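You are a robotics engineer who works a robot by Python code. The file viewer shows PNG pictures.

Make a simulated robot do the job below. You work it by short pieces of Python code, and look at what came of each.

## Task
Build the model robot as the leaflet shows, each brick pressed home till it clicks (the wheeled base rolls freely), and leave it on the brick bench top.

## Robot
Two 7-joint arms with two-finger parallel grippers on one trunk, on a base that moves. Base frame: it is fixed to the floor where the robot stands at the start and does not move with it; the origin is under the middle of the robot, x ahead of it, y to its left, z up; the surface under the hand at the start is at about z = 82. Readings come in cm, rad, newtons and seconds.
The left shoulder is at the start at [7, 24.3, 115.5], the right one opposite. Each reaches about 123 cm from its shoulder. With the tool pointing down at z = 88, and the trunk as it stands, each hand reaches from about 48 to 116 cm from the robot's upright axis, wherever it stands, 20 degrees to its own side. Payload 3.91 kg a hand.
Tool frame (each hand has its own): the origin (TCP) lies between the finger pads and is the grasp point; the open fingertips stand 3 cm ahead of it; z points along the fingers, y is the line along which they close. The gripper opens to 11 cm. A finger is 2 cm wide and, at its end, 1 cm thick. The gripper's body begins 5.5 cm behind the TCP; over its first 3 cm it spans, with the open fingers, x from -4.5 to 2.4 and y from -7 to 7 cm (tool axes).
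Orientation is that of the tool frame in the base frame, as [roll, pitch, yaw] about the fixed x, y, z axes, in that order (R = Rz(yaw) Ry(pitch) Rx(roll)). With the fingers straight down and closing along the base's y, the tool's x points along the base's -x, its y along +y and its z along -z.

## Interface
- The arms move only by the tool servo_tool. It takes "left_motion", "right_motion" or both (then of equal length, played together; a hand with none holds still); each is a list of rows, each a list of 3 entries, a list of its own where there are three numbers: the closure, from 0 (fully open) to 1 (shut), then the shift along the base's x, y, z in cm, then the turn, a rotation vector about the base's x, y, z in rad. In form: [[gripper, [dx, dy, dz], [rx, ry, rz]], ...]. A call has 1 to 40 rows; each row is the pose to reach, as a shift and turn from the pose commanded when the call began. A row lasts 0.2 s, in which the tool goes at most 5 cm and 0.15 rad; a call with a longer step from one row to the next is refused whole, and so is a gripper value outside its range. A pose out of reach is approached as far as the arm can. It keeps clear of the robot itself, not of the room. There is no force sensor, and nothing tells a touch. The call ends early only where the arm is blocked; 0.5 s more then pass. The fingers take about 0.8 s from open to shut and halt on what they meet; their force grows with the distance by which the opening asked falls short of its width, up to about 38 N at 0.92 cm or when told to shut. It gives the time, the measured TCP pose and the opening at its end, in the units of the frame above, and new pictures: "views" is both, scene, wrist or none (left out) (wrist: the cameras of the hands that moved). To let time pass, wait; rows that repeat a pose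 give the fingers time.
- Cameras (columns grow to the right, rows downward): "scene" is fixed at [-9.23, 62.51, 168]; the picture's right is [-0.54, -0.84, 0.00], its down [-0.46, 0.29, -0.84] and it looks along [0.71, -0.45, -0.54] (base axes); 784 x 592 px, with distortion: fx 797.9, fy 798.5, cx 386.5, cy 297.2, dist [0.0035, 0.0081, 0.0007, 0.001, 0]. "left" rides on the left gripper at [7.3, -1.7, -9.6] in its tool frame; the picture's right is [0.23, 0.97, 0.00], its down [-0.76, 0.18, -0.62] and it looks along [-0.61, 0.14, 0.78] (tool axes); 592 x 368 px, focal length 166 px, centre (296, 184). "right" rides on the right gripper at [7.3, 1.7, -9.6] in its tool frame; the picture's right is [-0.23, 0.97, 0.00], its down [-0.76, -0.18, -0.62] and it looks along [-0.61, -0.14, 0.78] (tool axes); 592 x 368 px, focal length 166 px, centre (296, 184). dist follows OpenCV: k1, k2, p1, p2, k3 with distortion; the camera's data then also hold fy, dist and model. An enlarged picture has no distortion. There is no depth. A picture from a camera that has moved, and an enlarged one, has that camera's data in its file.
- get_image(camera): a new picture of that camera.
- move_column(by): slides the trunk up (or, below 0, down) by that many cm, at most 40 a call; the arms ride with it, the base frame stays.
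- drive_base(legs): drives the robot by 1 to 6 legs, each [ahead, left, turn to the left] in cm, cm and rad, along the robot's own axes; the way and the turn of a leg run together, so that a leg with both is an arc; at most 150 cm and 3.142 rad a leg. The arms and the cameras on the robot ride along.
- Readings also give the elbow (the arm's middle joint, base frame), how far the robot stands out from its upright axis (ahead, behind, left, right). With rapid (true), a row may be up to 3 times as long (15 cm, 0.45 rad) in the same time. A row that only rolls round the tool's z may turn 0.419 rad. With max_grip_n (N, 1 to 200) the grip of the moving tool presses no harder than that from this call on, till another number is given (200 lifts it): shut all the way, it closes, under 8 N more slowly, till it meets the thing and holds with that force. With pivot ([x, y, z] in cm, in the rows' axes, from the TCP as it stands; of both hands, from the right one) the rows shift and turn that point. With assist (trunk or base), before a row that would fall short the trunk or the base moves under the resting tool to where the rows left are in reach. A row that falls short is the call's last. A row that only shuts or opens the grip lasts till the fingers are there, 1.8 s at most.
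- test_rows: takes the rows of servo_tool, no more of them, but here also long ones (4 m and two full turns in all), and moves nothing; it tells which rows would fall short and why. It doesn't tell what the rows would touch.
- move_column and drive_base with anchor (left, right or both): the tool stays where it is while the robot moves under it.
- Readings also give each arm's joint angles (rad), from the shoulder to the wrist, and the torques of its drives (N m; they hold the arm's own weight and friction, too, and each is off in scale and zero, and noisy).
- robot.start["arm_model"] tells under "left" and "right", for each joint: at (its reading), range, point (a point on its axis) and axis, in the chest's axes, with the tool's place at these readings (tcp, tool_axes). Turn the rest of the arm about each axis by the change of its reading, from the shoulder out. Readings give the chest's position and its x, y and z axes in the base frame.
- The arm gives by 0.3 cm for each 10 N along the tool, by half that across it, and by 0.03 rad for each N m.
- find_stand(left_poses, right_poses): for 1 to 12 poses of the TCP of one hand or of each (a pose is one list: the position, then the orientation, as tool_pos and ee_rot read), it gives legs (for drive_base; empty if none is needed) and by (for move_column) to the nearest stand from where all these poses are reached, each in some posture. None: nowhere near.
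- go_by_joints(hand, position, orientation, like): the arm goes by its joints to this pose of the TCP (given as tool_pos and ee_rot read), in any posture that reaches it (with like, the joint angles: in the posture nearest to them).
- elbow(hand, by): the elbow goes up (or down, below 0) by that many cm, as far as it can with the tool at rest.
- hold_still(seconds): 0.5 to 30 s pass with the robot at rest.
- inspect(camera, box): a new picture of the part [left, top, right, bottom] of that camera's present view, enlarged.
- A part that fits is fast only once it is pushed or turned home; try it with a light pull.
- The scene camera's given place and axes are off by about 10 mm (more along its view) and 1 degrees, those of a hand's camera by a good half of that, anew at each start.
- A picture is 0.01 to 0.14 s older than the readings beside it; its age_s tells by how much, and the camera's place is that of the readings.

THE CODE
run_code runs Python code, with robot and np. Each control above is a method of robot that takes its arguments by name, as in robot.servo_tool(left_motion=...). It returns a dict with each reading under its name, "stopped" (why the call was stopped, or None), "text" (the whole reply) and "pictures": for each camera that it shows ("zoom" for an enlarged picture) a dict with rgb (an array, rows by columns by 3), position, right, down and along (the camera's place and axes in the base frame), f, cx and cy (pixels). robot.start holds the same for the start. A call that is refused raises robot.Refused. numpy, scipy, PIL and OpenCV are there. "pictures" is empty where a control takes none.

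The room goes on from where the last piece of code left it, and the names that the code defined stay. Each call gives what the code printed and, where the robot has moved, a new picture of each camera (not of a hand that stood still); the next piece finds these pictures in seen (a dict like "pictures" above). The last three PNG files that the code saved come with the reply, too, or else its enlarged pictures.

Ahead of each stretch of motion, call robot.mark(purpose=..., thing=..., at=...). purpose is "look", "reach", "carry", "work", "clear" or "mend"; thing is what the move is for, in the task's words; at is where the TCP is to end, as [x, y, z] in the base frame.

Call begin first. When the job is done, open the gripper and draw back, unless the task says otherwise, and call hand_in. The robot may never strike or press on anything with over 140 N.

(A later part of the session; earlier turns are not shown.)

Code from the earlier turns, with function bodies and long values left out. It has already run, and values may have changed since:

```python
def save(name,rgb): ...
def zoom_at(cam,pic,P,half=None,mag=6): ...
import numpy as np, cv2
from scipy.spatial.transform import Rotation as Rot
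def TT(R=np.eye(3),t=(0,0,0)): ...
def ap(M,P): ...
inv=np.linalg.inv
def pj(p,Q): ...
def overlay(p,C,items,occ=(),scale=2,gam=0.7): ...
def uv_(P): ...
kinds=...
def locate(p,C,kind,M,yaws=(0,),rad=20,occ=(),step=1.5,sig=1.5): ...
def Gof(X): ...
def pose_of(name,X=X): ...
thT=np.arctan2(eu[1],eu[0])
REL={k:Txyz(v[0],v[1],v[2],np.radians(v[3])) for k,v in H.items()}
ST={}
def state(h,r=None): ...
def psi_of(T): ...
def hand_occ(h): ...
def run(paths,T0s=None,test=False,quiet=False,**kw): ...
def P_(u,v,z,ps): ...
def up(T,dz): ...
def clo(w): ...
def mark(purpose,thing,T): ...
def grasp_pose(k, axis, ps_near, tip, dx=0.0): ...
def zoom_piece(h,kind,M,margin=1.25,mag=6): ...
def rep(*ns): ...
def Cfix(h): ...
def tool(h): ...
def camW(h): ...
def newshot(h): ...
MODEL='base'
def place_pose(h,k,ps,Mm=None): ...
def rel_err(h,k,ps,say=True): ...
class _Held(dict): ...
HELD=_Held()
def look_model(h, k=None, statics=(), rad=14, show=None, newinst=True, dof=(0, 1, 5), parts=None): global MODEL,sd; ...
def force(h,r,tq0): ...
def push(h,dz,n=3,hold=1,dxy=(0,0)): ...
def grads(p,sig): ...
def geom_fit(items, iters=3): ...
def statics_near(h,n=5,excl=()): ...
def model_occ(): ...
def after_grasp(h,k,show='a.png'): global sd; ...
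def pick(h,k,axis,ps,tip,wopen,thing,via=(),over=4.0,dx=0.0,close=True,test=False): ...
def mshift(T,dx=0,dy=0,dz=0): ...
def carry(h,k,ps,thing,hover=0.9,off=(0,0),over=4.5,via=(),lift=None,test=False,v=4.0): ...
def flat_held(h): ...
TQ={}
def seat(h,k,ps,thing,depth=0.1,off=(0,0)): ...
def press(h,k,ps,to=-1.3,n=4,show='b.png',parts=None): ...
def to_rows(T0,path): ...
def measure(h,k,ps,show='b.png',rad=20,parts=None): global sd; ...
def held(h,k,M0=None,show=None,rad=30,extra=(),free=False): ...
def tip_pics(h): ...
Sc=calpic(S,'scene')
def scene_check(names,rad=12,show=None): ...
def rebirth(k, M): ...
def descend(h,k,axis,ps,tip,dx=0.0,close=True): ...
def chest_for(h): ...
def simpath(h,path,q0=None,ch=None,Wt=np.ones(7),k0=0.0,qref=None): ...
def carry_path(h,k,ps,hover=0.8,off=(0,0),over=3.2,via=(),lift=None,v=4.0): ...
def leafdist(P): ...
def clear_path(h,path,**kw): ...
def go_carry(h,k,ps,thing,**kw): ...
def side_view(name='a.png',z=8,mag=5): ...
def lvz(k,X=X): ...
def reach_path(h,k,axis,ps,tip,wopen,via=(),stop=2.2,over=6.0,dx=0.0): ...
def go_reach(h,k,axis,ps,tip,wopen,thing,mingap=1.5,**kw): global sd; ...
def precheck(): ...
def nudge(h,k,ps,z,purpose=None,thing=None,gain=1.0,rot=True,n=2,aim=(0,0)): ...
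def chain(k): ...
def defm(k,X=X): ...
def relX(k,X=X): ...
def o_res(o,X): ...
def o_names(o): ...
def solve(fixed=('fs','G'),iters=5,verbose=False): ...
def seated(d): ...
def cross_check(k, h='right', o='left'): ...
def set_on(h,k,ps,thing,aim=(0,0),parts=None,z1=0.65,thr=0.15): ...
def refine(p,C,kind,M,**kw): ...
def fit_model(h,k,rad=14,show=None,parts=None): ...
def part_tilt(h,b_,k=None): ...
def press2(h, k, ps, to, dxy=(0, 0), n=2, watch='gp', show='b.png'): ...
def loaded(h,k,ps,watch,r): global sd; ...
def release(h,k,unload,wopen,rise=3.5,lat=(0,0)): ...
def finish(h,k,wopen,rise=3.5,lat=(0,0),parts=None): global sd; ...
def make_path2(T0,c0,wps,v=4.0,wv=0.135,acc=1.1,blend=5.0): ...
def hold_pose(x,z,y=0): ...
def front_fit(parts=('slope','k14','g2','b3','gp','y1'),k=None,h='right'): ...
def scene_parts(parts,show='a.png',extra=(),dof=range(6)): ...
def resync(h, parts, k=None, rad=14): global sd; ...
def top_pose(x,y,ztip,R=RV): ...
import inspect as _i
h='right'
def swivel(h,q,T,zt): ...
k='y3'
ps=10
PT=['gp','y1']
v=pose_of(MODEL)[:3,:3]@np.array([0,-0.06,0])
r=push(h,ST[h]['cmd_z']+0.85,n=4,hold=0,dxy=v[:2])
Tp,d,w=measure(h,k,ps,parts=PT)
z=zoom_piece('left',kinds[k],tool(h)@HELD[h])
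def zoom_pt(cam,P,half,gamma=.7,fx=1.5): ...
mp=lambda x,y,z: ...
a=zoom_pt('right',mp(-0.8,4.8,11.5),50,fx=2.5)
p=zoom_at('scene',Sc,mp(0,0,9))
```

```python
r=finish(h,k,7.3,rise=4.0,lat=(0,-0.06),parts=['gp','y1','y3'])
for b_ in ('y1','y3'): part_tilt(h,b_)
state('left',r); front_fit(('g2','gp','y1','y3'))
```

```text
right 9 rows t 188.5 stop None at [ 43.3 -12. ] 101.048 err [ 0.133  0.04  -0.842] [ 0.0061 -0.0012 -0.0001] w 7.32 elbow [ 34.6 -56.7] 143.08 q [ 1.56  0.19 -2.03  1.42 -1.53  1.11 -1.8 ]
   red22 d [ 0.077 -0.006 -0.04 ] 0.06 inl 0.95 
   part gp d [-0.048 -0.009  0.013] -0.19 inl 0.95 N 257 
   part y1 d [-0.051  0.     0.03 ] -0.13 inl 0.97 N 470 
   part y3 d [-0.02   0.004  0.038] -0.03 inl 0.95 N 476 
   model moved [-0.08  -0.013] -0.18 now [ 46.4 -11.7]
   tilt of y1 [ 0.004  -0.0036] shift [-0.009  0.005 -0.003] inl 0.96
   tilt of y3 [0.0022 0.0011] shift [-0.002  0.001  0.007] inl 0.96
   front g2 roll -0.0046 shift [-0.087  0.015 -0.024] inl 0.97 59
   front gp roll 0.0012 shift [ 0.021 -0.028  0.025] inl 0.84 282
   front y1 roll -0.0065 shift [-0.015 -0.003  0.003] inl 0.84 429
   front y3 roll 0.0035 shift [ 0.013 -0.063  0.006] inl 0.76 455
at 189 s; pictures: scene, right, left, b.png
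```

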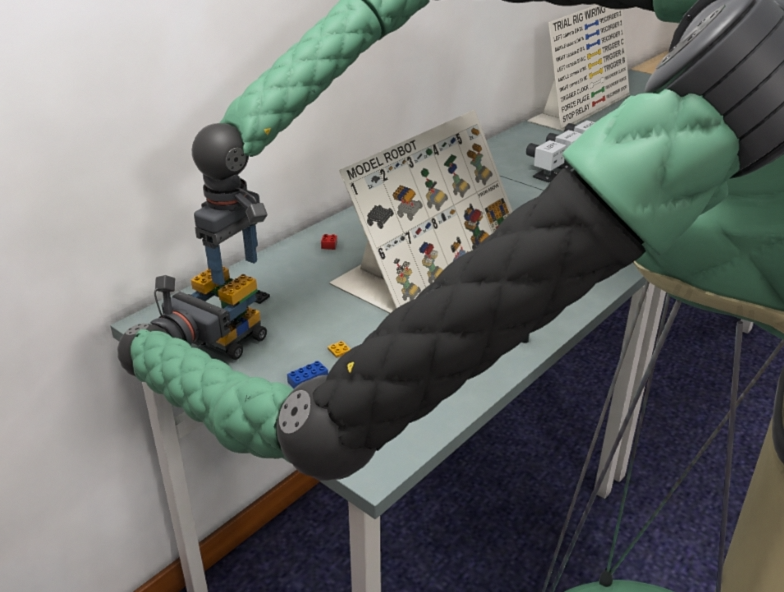

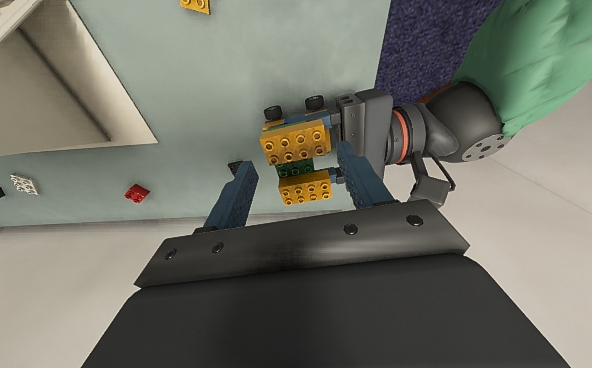

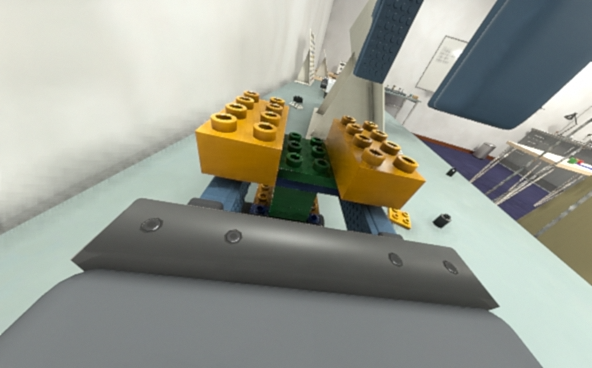

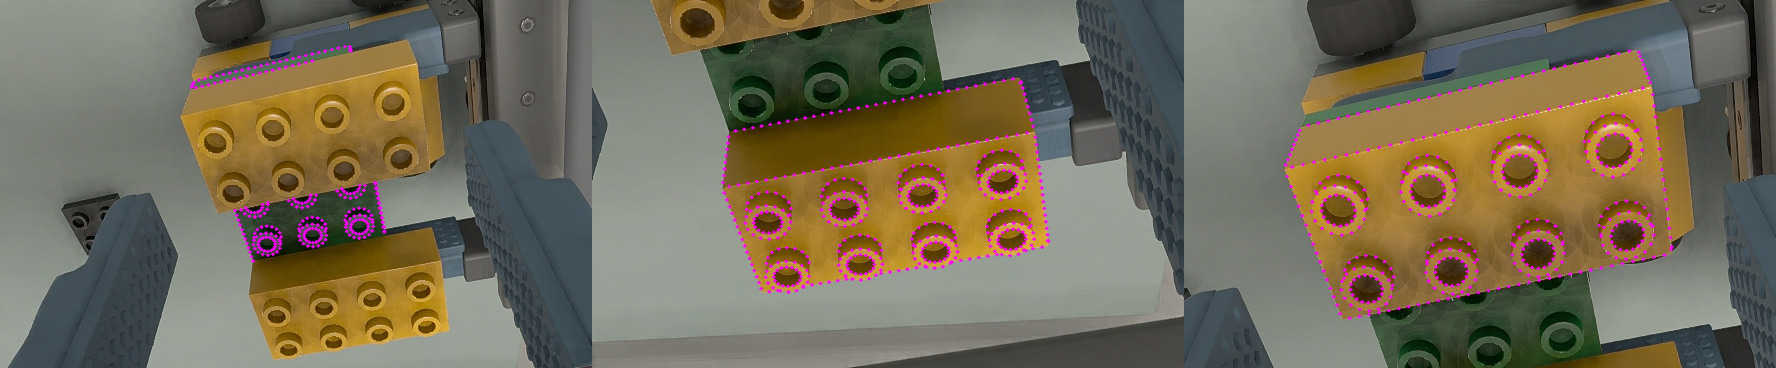

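```python
k='k22'; axis=1; ps=-38; tip=0.7; wo=5.2; c=clo(wo)
Tg=grasp_pose(k,axis,ps,tip); uu,vv=uv_(Tg[:3,3]); print(uu,vv,np.degrees(psi_of(Tg)-thT))
via=[(P_(50,-20,103,0),c,5),(P_(58,-34,102.5,-20),c,8),(P_(uu+3,vv+7,97,-36),c,8)]
pr,Tg=reach_path(h,k,axis,ps,tip,wo,via=via); res=clear_path(h,pr); print(res[:,:3].round(1).T)
Mm=pose_of(MODEL)
for T,_ in pr[:8]: print(ap(inv(Mm)@T,np.array([[0,0,3.]]))[0].round(1),end=' ')
t=run({h:pr},test=True); print(t['text'][:300])
```

```text
55.0 -81.5 -38.025750357110226
forearm gap 4.1 row 22 end 4.1 | hand gap 2.9 | wall gap 3.9 | elbow z [142. 144. 139.] q end [ 1.46  1.05 -2.19  1.4  -1.5   0.86 -1.88]
[[17.6 17.3 16.9 16.3 15.7 15.1 14.7 14.6 14.6 14.6 14.2 13.8 13.4 12.9 12.4 11.9 11.3 10.2  8.3  6.4  5.   4.4  4.1]
 [18.4 17.2 15.3 12.8 10.5  8.8  7.8  5.4  4.   4.1  3.9  3.9  3.9  4.   4.2  4.5  4.7  3.9  2.9  2.9  3.7  4.5  4.7]
 [20.  19.  17.2 14.8 12.5 10.4  8.4  6.5  5.2  4.7  4.5  4.4  4.3  4.1  4.   3.9  3.9  4.2  5.   6.1  6.6  6.6  6.6]]
[-0.4  2.9 16.2] [-1.7  2.  16.5] [-4.   0.7 17. ] [-7.2 -1.2 17.6] [-10.9  -3.   17.9] [-14.7  -4.6  17.8] [-18.7  -6.   17.7] [-22.7  -6.9  17.4] 23 rows: every row is in reach
every row is in reach
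at 189 s; pictures: scene
```

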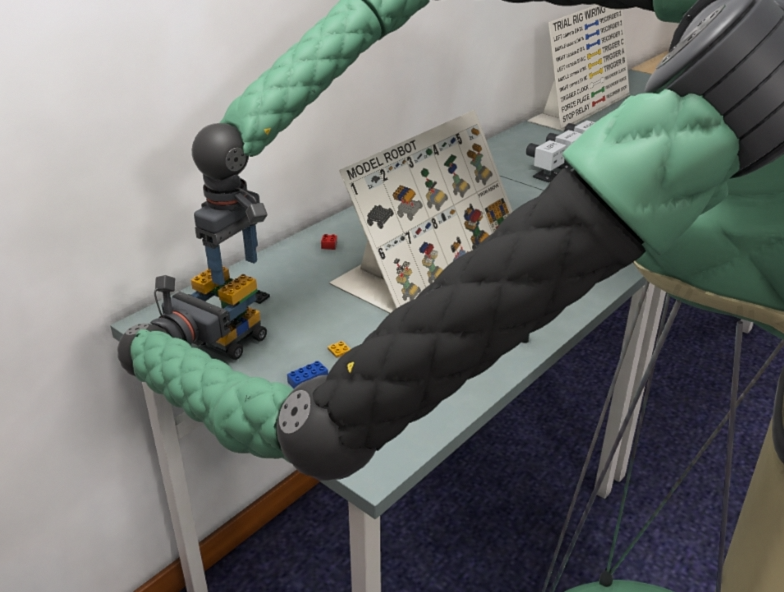

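```python
ok=go_reach(h,k,axis,ps,tip,wo,'black 2x2 brick (neck)',via=via)
res=clear_path(h,[(grasp_pose(k,axis,ps,tip),c)]*2)
```

```text
forearm gap 4.1 row 22 end 4.1 | hand gap 2.9 | wall gap 3.9 | elbow z [142. 144. 139.] q end [ 1.46  1.05 -2.19  1.4  -1.5   0.86 -1.88]
23 rows: every row is in reach
right 23 rows t 194.3 stop None at [ 55.  -81.5] 87.933 err [-0.004  0.023  0.075] [0.0022 0.0029 0.001 ] w 5.25 elbow [  21.  -100.1] 139.83 q [ 1.46  1.04 -2.18  1.4  -1.5   0.86 -1.87]
   k22 d [-0.031 -0.011  0.058] 0.19 inl 0.9 
   w2 d [-0.029 -0.062  0.084] 0.19 inl 0.93 
piece seen at its place: True psi -38.0
forearm gap 3.4 row 1 end 3.4 | hand gap 5.8 | wall gap 6.7 | elbow z [138. 138. 138.] q end [ 1.43  1.02 -2.19  1.37 -1.49  0.84 -1.88]
at 194 s; pictures: scene, right, left, b.png
```

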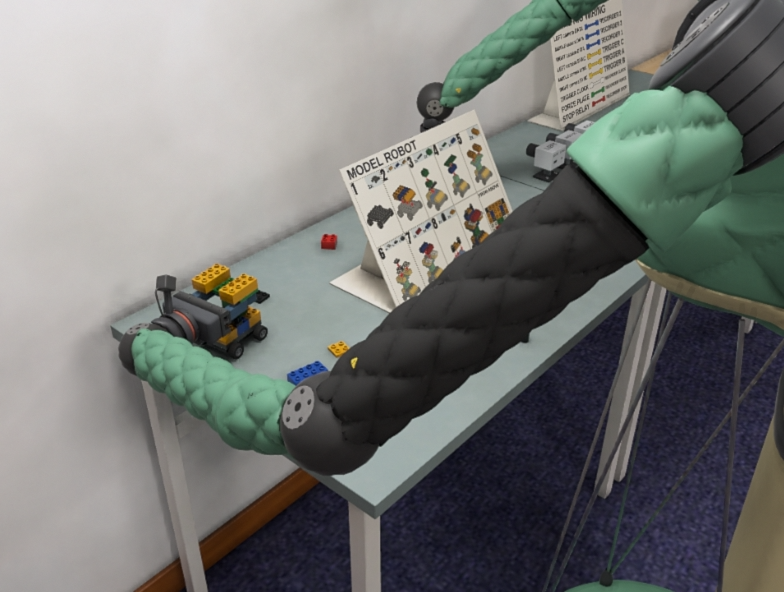

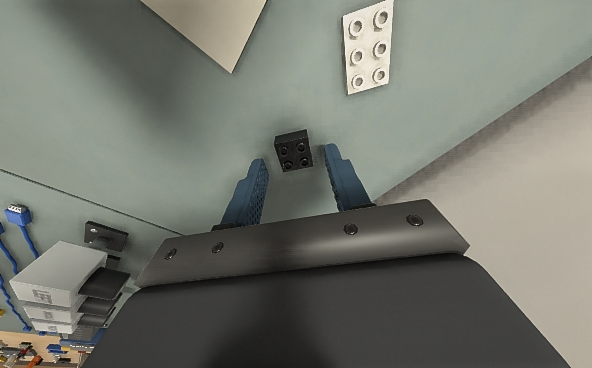

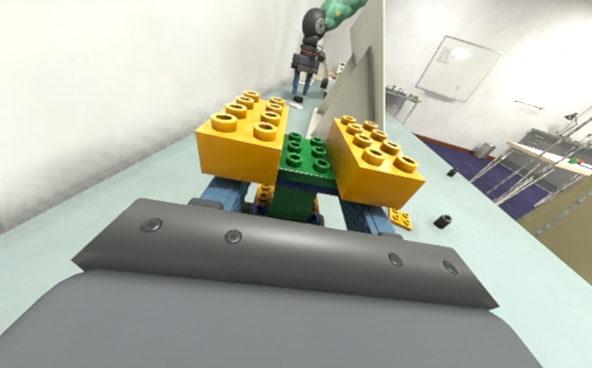

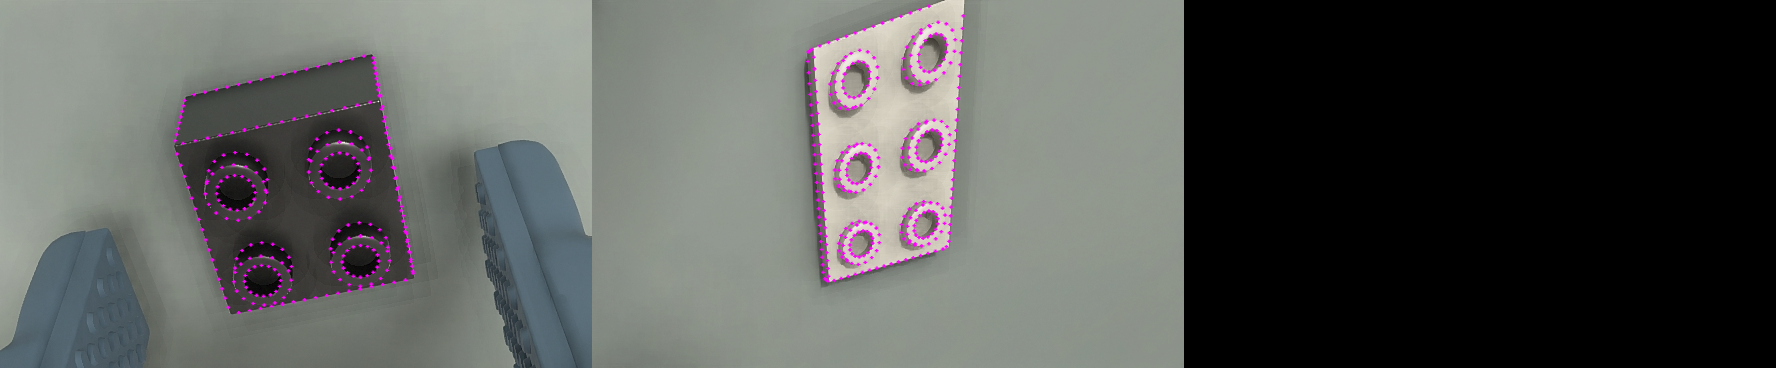

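```python
r=descend(h,k,axis,ps,tip); M=after_grasp(h,k)
ps=10
via=[(P_(58,-70,100,-34),1,8),(P_(57,-29,103.5,-10),1,9)]
pc,Tp=carry_path(h,k,ps,via=via,lift=7,over=4.6,hover=2.45); res=clear_path(h,pc)
Mm=pose_of(MODEL)
for T,_ in pc[-9:]: print(ap(inv(Mm)@T@HELD[h],np.zeros((1,3)))[0].round(1),end=' ')
print(res[:,:3].round(1).T)
```

```text
right 5 rows t 196.1 stop None at [ 55.  -81.4] 85.722 err [0.023 0.054 0.065] [ 0.0005 -0.0026 -0.0003] w 3.04 elbow [ 21.2 -99.1] 138.75 q [ 1.43  1.02 -2.18  1.37 -1.5   0.83 -1.87]
   w2 d [-0.001  0.004  0.076] 0.08 inl 0.94 
  held k22 in tool [-0.009 -0.009  3.699] yaw -0.14 free dz -0.019 tilt [-0.0004  0.0009] inl 0.89 med 0.3 | world z 0.0 tilt [0. 0.]
forearm gap 3.5 row 0 end 15.9 | hand gap 2.3 | wall gap 4.2 | elbow z [138. 144. 140.] q end [ 1.52  0.18 -2.02  1.33 -1.5   1.12 -1.9 ]
[-21.8  -6.9  17.4] [-17.9  -6.4  17.4] [-14.2  -5.5  17.3] [-10.6  -4.1  17. ] [-7.1 -2.5 16.7] [-4.1 -1.1 16.4] [-2.1 -0.2 15.7] [-1.6  0.  14.5] [-1.6  0.  14. ] [[ 3.5  4.   4.9  6.5  8.4 10.4 11.9 13.  13.5 13.8 14.  14.2 14.4 14.6 14.7 14.9 15.2 15.4 15.6 15.8 16.3 16.9 17.  16.2 15.9]
 [ 5.6  4.9  3.7  2.5  2.3  3.7  3.7  3.8  3.8  3.7  3.7  3.7  3.8  3.9  4.   4.2  5.6  8.  10.  11.4 13.5 15.7 17.3 17.7 17.7]
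 [ 6.6  6.6  6.6  6.3  5.6  4.9  4.4  4.2  4.3  4.5  4.8  5.1  5.4  5.6  6.   6.3  7.1  8.1  9.6 11.5 13.6 15.4 16.7 17.  17. ]]
at 196 s; pictures: scene, right, a.png
```

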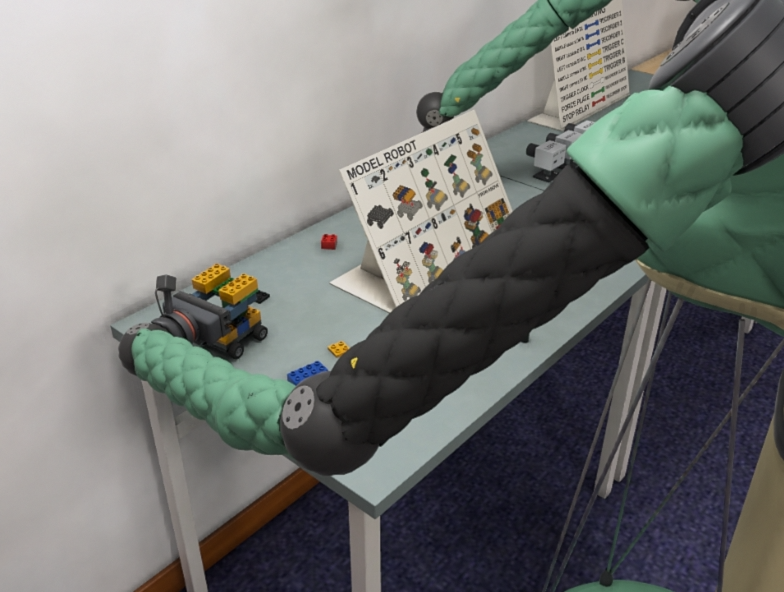

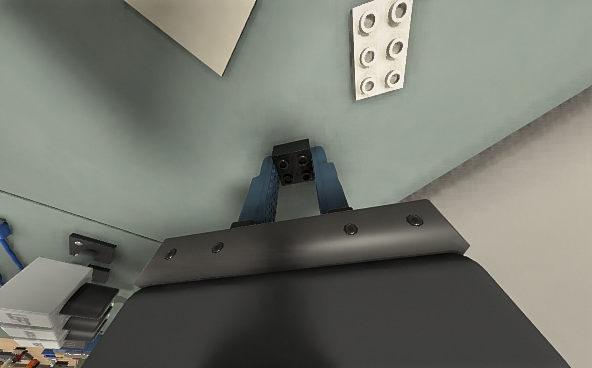

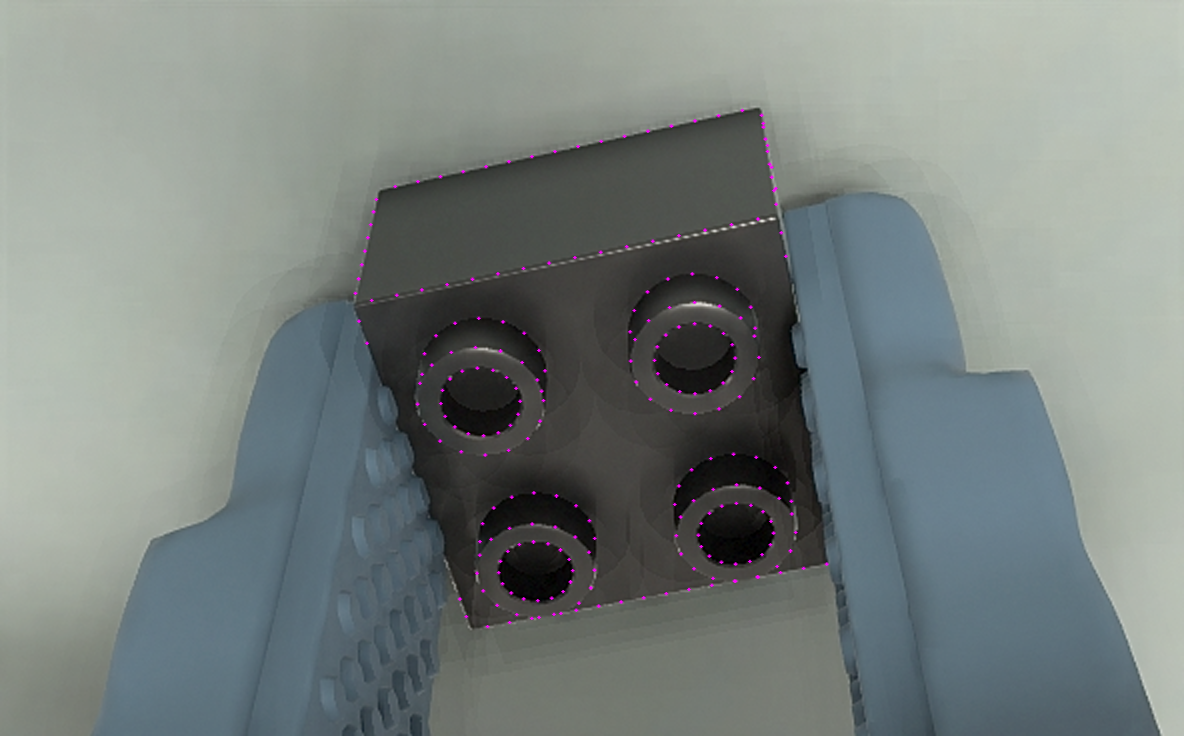

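```python
r=go_carry(h,k,ps,'black 2x2 brick (neck)',via=via,lift=7,over=4.6,hover=2.45)
PT=['y1','y3','gp']
Tp,d,w=measure(h,k,ps,parts=PT)
cross_check(k)
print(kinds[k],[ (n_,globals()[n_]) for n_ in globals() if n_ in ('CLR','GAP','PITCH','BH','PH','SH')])
```

```text
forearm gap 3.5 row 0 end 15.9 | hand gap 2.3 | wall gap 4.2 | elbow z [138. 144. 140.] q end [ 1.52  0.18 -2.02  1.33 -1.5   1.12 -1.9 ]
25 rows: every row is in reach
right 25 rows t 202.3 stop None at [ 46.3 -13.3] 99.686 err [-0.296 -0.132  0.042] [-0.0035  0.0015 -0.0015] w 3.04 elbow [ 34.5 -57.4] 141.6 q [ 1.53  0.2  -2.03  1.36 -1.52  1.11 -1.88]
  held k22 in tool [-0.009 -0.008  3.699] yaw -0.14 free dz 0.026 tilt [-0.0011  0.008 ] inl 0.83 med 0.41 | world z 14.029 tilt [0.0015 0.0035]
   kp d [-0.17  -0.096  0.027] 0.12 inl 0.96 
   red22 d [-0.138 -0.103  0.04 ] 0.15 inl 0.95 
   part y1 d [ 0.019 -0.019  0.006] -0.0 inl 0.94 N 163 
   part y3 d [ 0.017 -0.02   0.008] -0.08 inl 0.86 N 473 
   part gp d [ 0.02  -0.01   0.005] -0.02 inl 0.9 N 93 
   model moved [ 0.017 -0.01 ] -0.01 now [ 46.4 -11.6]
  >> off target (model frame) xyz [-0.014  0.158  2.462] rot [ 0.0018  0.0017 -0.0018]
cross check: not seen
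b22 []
at 202 s; pictures: scene, right, left, b.png
```

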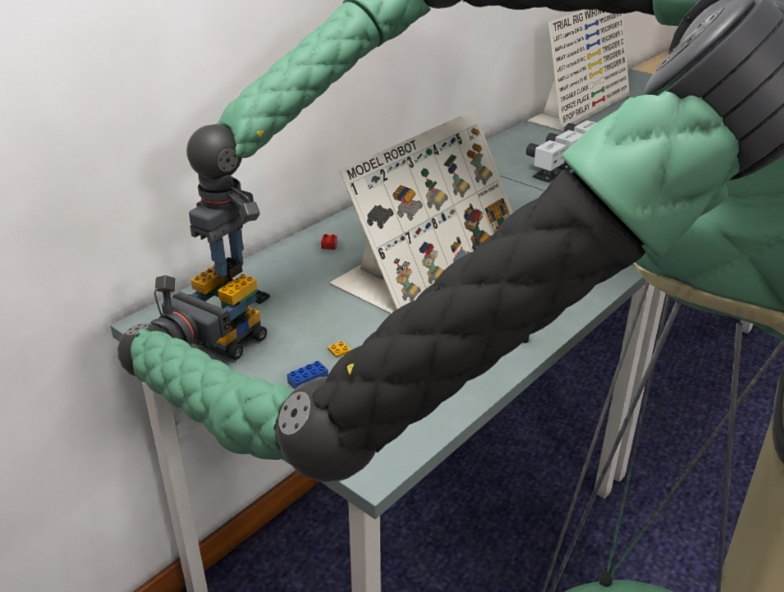

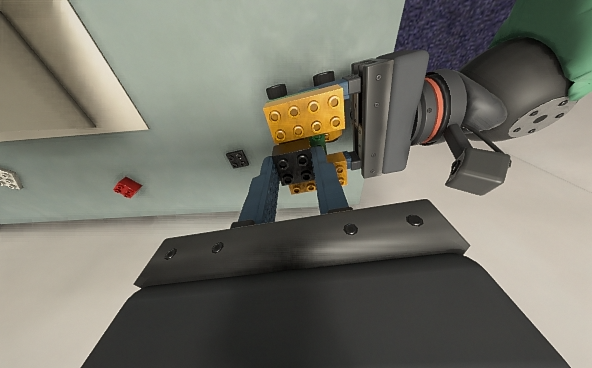

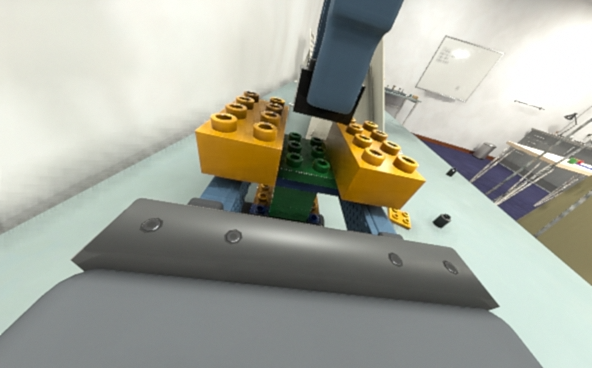

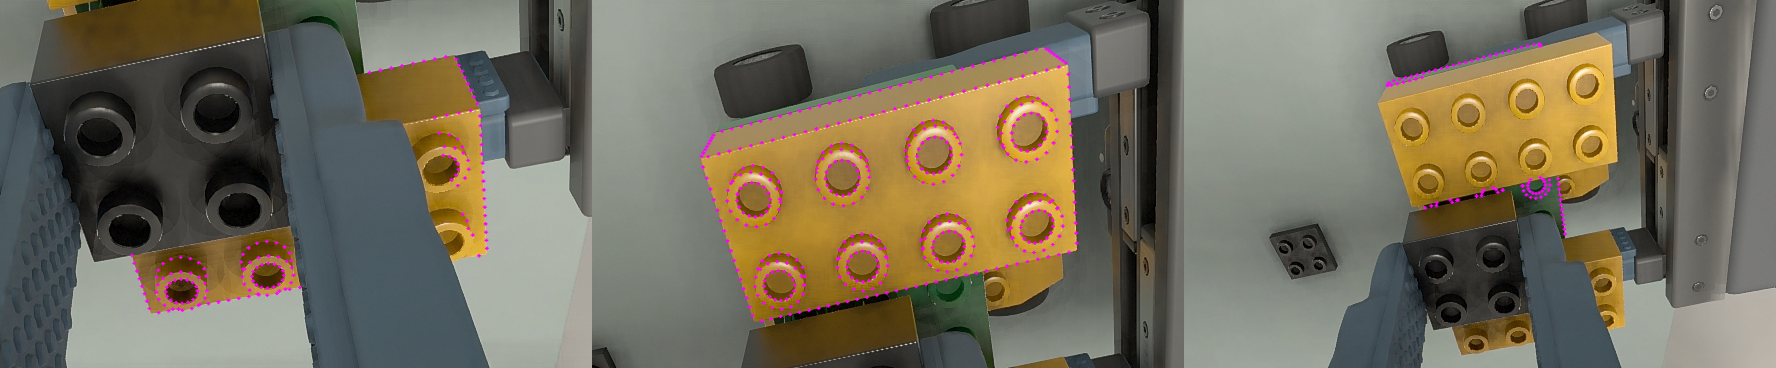

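```python
def rel_rows(h,k,ps,pts,cur=None,yaw=True):
    # piece poses relative to its target: (x,y,z,roll about x_m); cur = where it is commanded now
    Tp,d,w=rel_err(h,k,ps,say=False); T=tool(h); Rm=pose_of(MODEL)[:3,:3]; c=(T@HELD[h])[:3,3]
    cur=np.r_[d,w[0]] if cur is None else np.array(cur,float); pl=[]
    for p in pts:
        e=np.array(p,float)-cur; R=Rot.from_rotvec(Rm@np.array([e[3],0,-w[2] if yaw else 0])).as_matrix()
        pl.append((TT(R,c-R@c+Rm@e[:3])@T,1.0))
    return pl
mark('work','black 2x2 brick (neck)',Tp)
r=run({h:rel_rows(h,k,ps,[(0,0.10,2.3,0.012),(0,0.07,2.08,0.025)])})
Tp,d,w=measure(h,k,ps,parts=PT); state('left',r)
save('a.png',zoom_pt('left',mp(0,0,13.6),60,fx=2))
```

```text
right 2 rows t 203.0 stop None at [ 46.6 -13.4] 99.364 err [ 0.054 -0.154  0.091] [ 0.0053 -0.0016 -0.0008] w 3.04 elbow [ 34.4 -57.3] 141.13 q [ 1.52  0.2  -2.02  1.34 -1.5   1.12 -1.9 ]
  held k22 in tool [-0.011 -0.004  3.699] yaw -0.02 free dz 0.011 tilt [-0.0034  0.0064] inl 0.85 med 0.39 | world z 13.709 tilt [0.0203 0.007 ]
   kp d [ 0.085 -0.062  0.043] 0.05 inl 0.97 
   red22 d [ 0.115 -0.075  0.011] 0.05 inl 0.95 
   part y1 d [-0.007  0.021  0.026] 0.02 inl 0.91 N 173 
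   part y3 d [-0.01   0.023  0.017] -0.04 inl 0.84 N 472 
   part gp d [-0.008  0.027  0.023] -0.04 inl 0.89 N 97 
   model moved [-0.012  0.016] -0.0 now [ 46.4 -11.7]
  >> off target (model frame) xyz [-0.03   0.096  2.115] rot [ 0.0216 -0.0017 -0.0033]
at 203 s; pictures: scene, right, b.png, a.png
```

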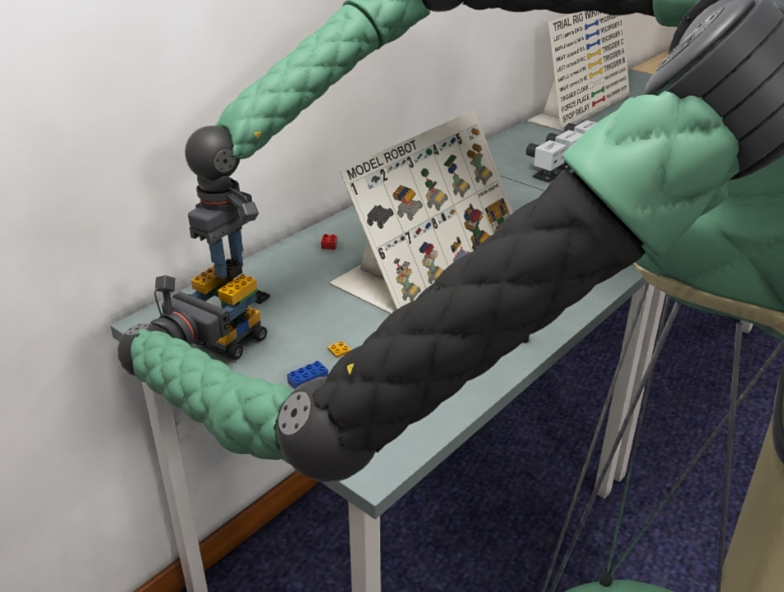

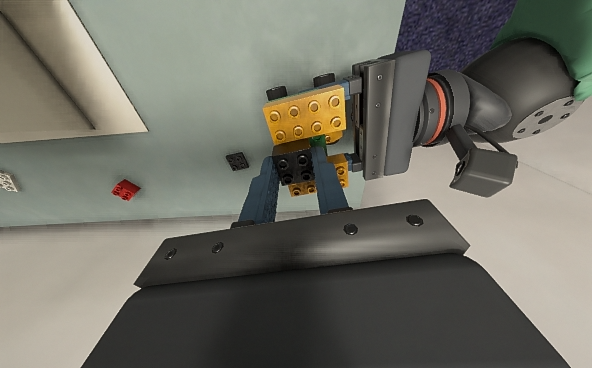

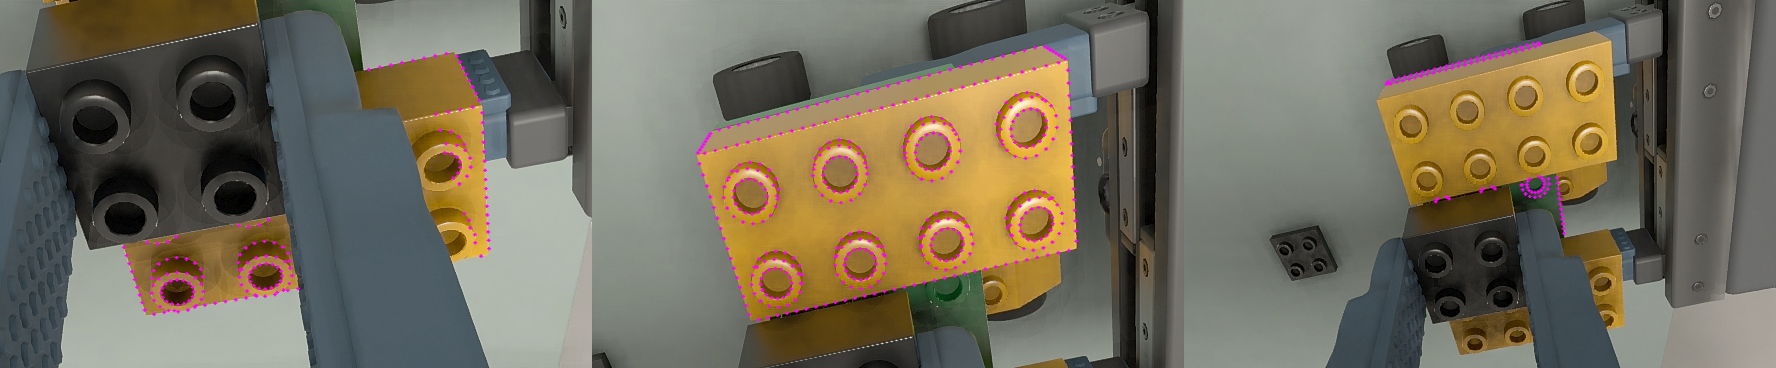

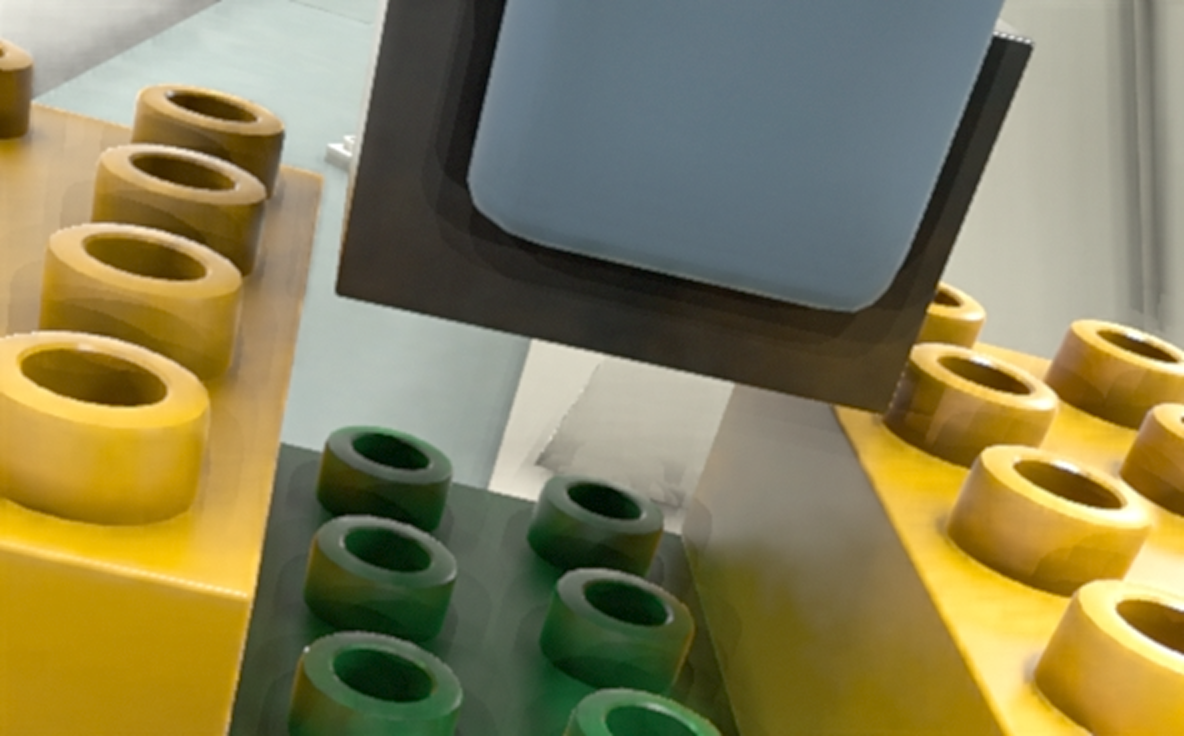

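```python
def front_rel(k,refs,P,half=60,show='a.png',h='right'):
    C=camW('left'); pic=ST['left']['pic']; u=pj(pic,ap(inv(C),np.array(P)[None]))[0]; hw,hh=half,half*368/592
    l=int(np.clip(u[0]-hw,0,592-2*hw)); t=int(np.clip(u[1]-hh,0,368-2*hh))
    z=robot.inspect(camera='left',box=[l,t,int(l+2*hw),int(t+2*hh)])['pictures']['zoom']; return z,C
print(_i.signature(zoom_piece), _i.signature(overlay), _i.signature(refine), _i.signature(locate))
C=camW('left'); Mm=pose_of(MODEL); print('left cam in model',(inv(Mm)@C)[:3,3].round(2))
Mh=tool(h)@HELD[h]
p=zoom_piece('left',kinds[k],Mh,margin=1.9)
items=[(kinds[k],Mh)]+[(kinds[b_],Mm@REL[b_]) for b_ in ('y1','y3','gp')]
save('a.png',overlay(p,C,items,occ=[hand_occ('right')]))
for b_,M0 in [(k,Mh)]+[(b_,Mm@REL[b_]) for b_ in ('y1','y3','gp')]:
    occ=[hand_occ('right'),hand_occ('left')]+[(kd,M) for kd,M in items if M is not M0 and np.abs(M-M0).max()>1e-6]
    M=locate(p,C,kinds[b_],M0,rad=24,occ=occ); M,info=refine(p,C,kinds[b_],M,dof=(0,1,2) ,ws=(5,4,3,2,1.5),occ=occ)
    print(b_,(Mm[:3,:3].T@(M[:3,3]-M0[:3,3])).round(3),None if not info else (round(info['inl'],2),info['N']))
```

```text
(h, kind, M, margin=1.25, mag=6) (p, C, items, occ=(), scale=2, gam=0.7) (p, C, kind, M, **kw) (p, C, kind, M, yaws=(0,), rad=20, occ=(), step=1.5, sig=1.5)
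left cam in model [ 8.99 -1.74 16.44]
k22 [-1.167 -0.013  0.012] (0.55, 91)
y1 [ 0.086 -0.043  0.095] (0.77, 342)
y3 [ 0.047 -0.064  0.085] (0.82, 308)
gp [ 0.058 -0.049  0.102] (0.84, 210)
at 203 s; pictures: a.png
```

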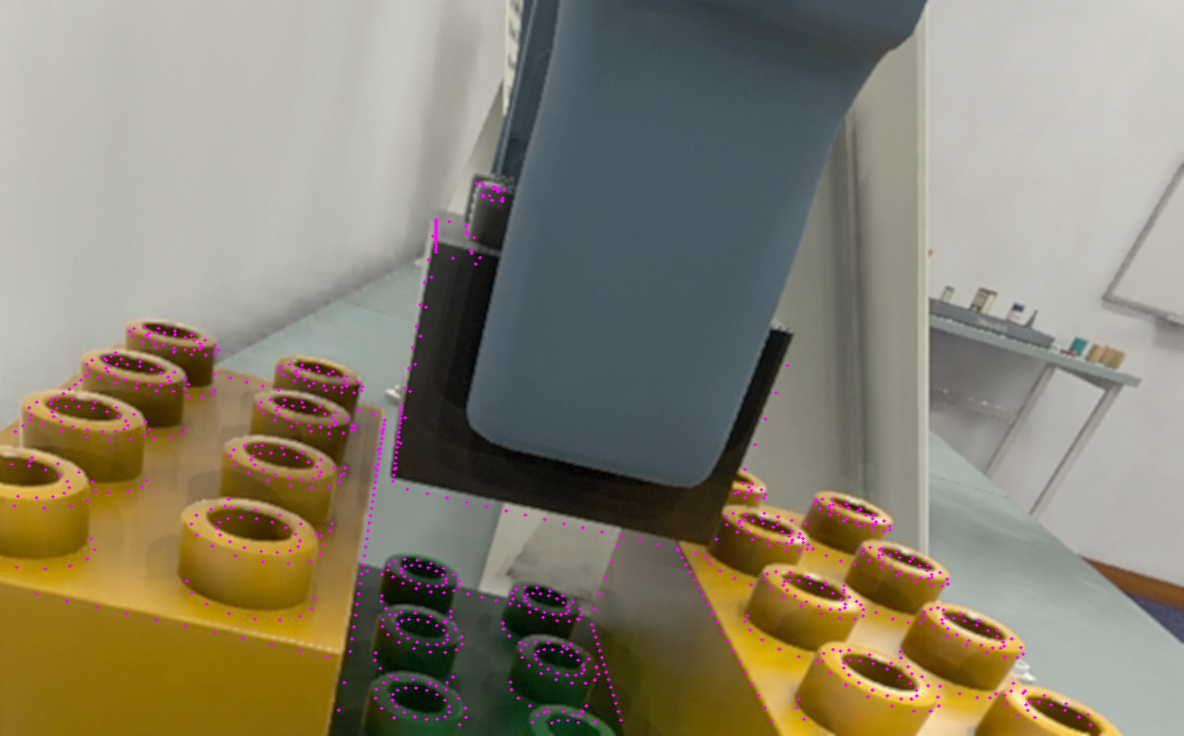

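```python
r=run({h:rel_rows(h,k,ps,[(0,0.08,1.88,0.024),(0,0.01,1.79,0.024),(0,-0.06,1.74,0.024),(0,-0.07,1.6,0.018),(0,-0.03,1.3,0.006)])})
Tp,d,w=measure(h,k,ps,parts=PT); print('force',force(h,r,TQ[h])); state('left',r)
save('a.png',zoom_pt('left',mp(0,0,13.2),60,fx=2))
```

```text
right 5 rows t 204.2 stop None at [ 46.6 -13.2] 98.509 err [-0.01   0.012  0.014] [-0.0049  0.0022 -0.001 ] w 3.04 elbow [ 34.2 -57. ] 140.6 q [ 1.52  0.19 -2.02  1.33 -1.51  1.1  -1.9 ]
  held k22 in tool [-0.012 -0.009  3.7  ] yaw -0.11 free dz 0.012 tilt [0.0069 0.0059] inl 0.85 med 0.4 | world z 12.854 tilt [0.0083 0.0059]
   kp d [-0.051 -0.012  0.017] 0.03 inl 0.97 
   red22 d [-0.045 -0.01   0.034] 0.09 inl 0.95 
   part y1 d [ 0.013 -0.028 -0.013] 0.06 inl 0.81 N 206 
   part y3 d [ 0.011 -0.027  0.001] 0.01 inl 0.85 N 473 
   part gp d [ 0.018 -0.031 -0.036] 0.04 inl 0.97 N 88 
   model moved [ 0.013 -0.012] 0.02 now [ 46.4 -11.6]
  >> off target (model frame) xyz [-0.033 -0.045  1.301] rot [0.0093 0.0011 0.0002]
force [-3.7 -2.1  0.9]
at 204 s; pictures: scene, right, left, b.png, a.png
```

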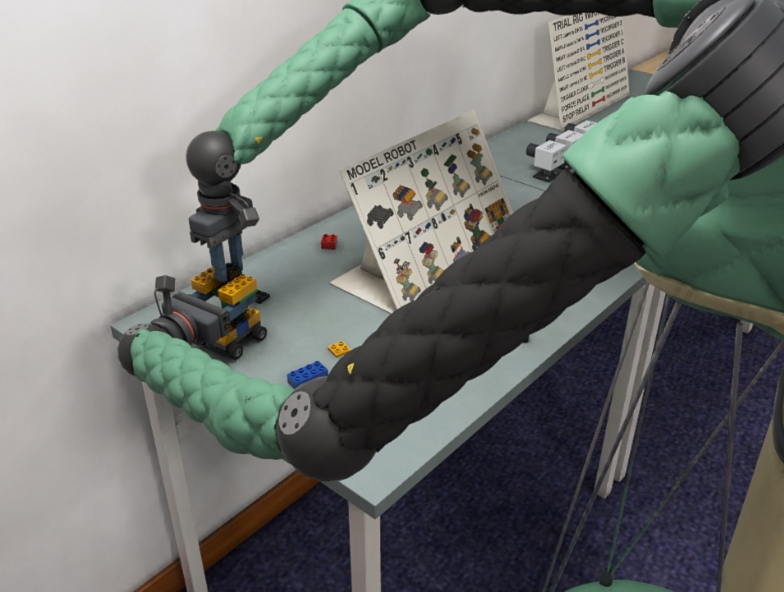

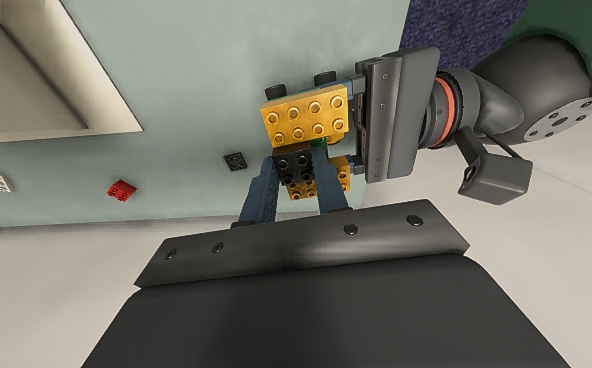

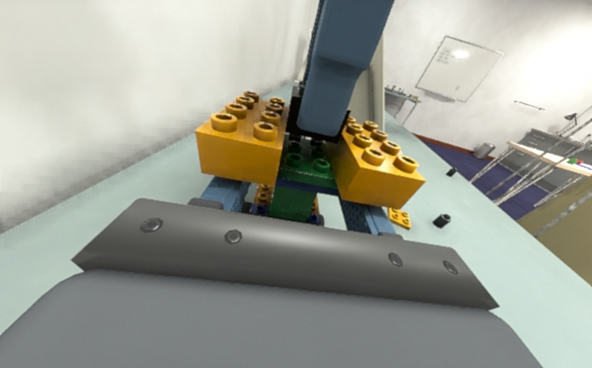

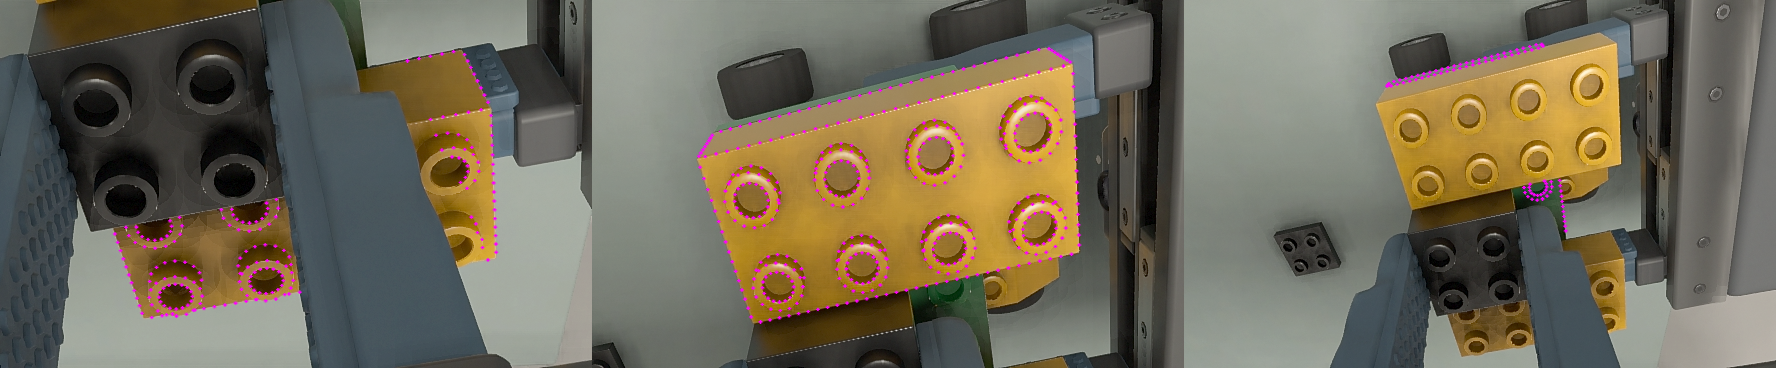

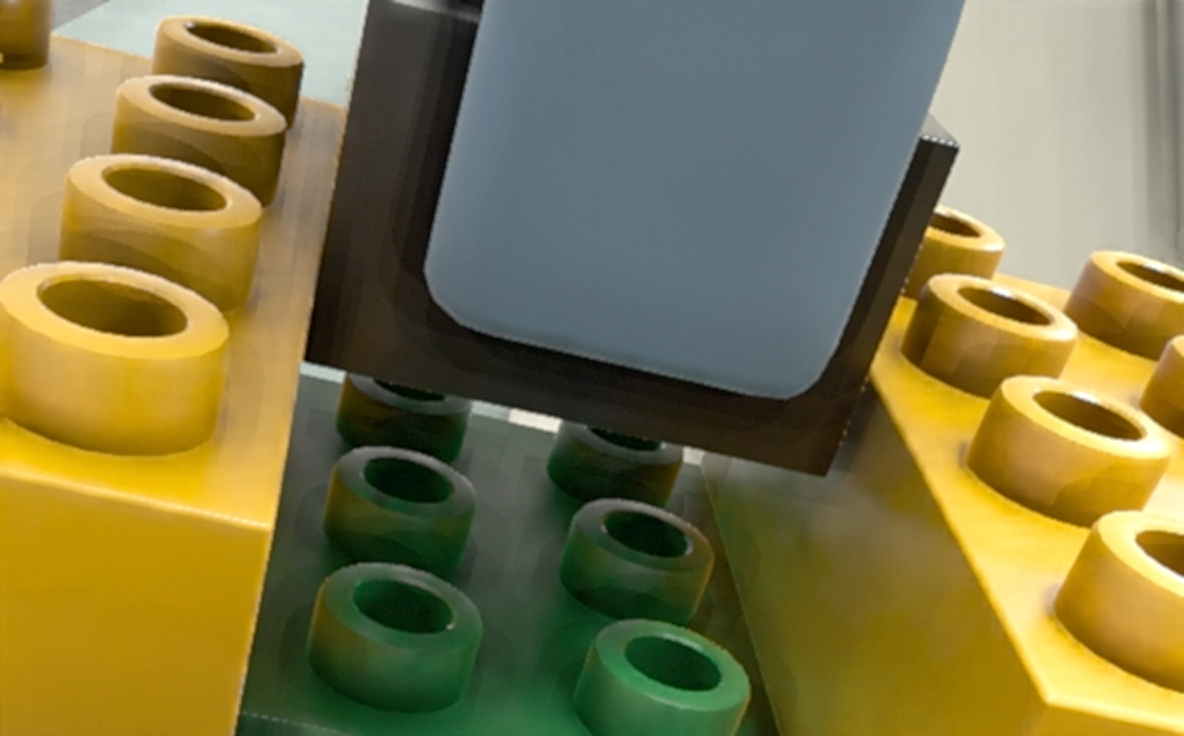

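```python
r=run({h:rel_rows(h,k,ps,[(-0.01,-0.01,1.0,0.004),(0,0,0.6,0.001),(0,0,0.3,0.001),(0,0,0.15,0.001)])}); ST[h]['cmd_z']=0.15
Tp,d,w=measure(h,k,ps,parts=PT); print('force',force(h,r,TQ[h]), seated(d))
if seated(d):
    d=press(h,k,ps,-0.7,parts=PT)
state('left',ST[h]['r']); save('a.png',zoom_pt('left',mp(0,0,12.4),60,fx=2))
```

```text
right 4 rows t 205.2 stop None at [ 46.6 -13.2] 97.483 err [-0.05   0.01   0.137] [-0.0002  0.0069 -0.0017] w 3.04 elbow [ 34. -57.] 139.87 q [ 1.5   0.19 -2.03  1.32 -1.52  1.09 -1.9 ]
  held k22 in tool [-0.014 -0.01   3.7  ] yaw -0.13 free dz 0.04 tilt [0.0069 0.002 ] inl 0.81 med 0.44 | world z 11.827 tilt [0.0074 0.0016]
   kp d [-0.084 -0.071 -0.048] -0.01 inl 0.94 
   red22 d [-0.111 -0.081 -0.039] 0.06 inl 0.96 
   part y1 d [ 0.033 -0.037 -0.026] 0.07 inl 0.9 N 247 
   part y3 d [ 0.035 -0.028 -0.001] -0.01 inl 0.88 N 473 
   model moved [ 0.058 -0.017] 0.02 now [ 46.4 -11.6]
  >> off target (model frame) xyz [-0.024 -0.002  0.319] rot [ 0.0068 -0.0021 -0.0008]
force [-2.2 -3.5  5.6] True
right 4 rows t 206.3 stop None at [ 46.6 -13.2] 97.217 err [-0.029 -0.047  0.554] [-0.0008 -0.0046  0.0008] w 3.04 elbow [ 34.3 -56.4] 139.5 q [ 1.5   0.19 -2.03  1.32 -1.52  1.09 -1.9 ]
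  held k22 in tool [-0.015 -0.01   3.7  ] yaw -0.09 free dz 0.04 tilt [0.0045 0.0014] inl 0.84 med 0.42 | world z 11.562 tilt [0.0024 0.0018]
   kp d [-0.004 -0.068  0.035] 0.06 inl 0.96 
   red22 d [ 0.008 -0.059  0.048] 0.11 inl 0.95 
   part y1 d [-0.015 -0.022 -0.052] 0.07 inl 0.92 N 261 
   part y3 d [-0.011 -0.005 -0.024] -0.03 inl 0.89 N 473 
   model moved [-0.003  0.012] 0.01 now [ 46.4 -11.6]
  >> off target (model frame) xyz [-0.003 -0.     0.009] rot [ 0.0026 -0.0009 -0.0013]
force [-4.1 -3.9 18.8]
at 206 s; pictures: scene, right, left, b.png, a.png
```

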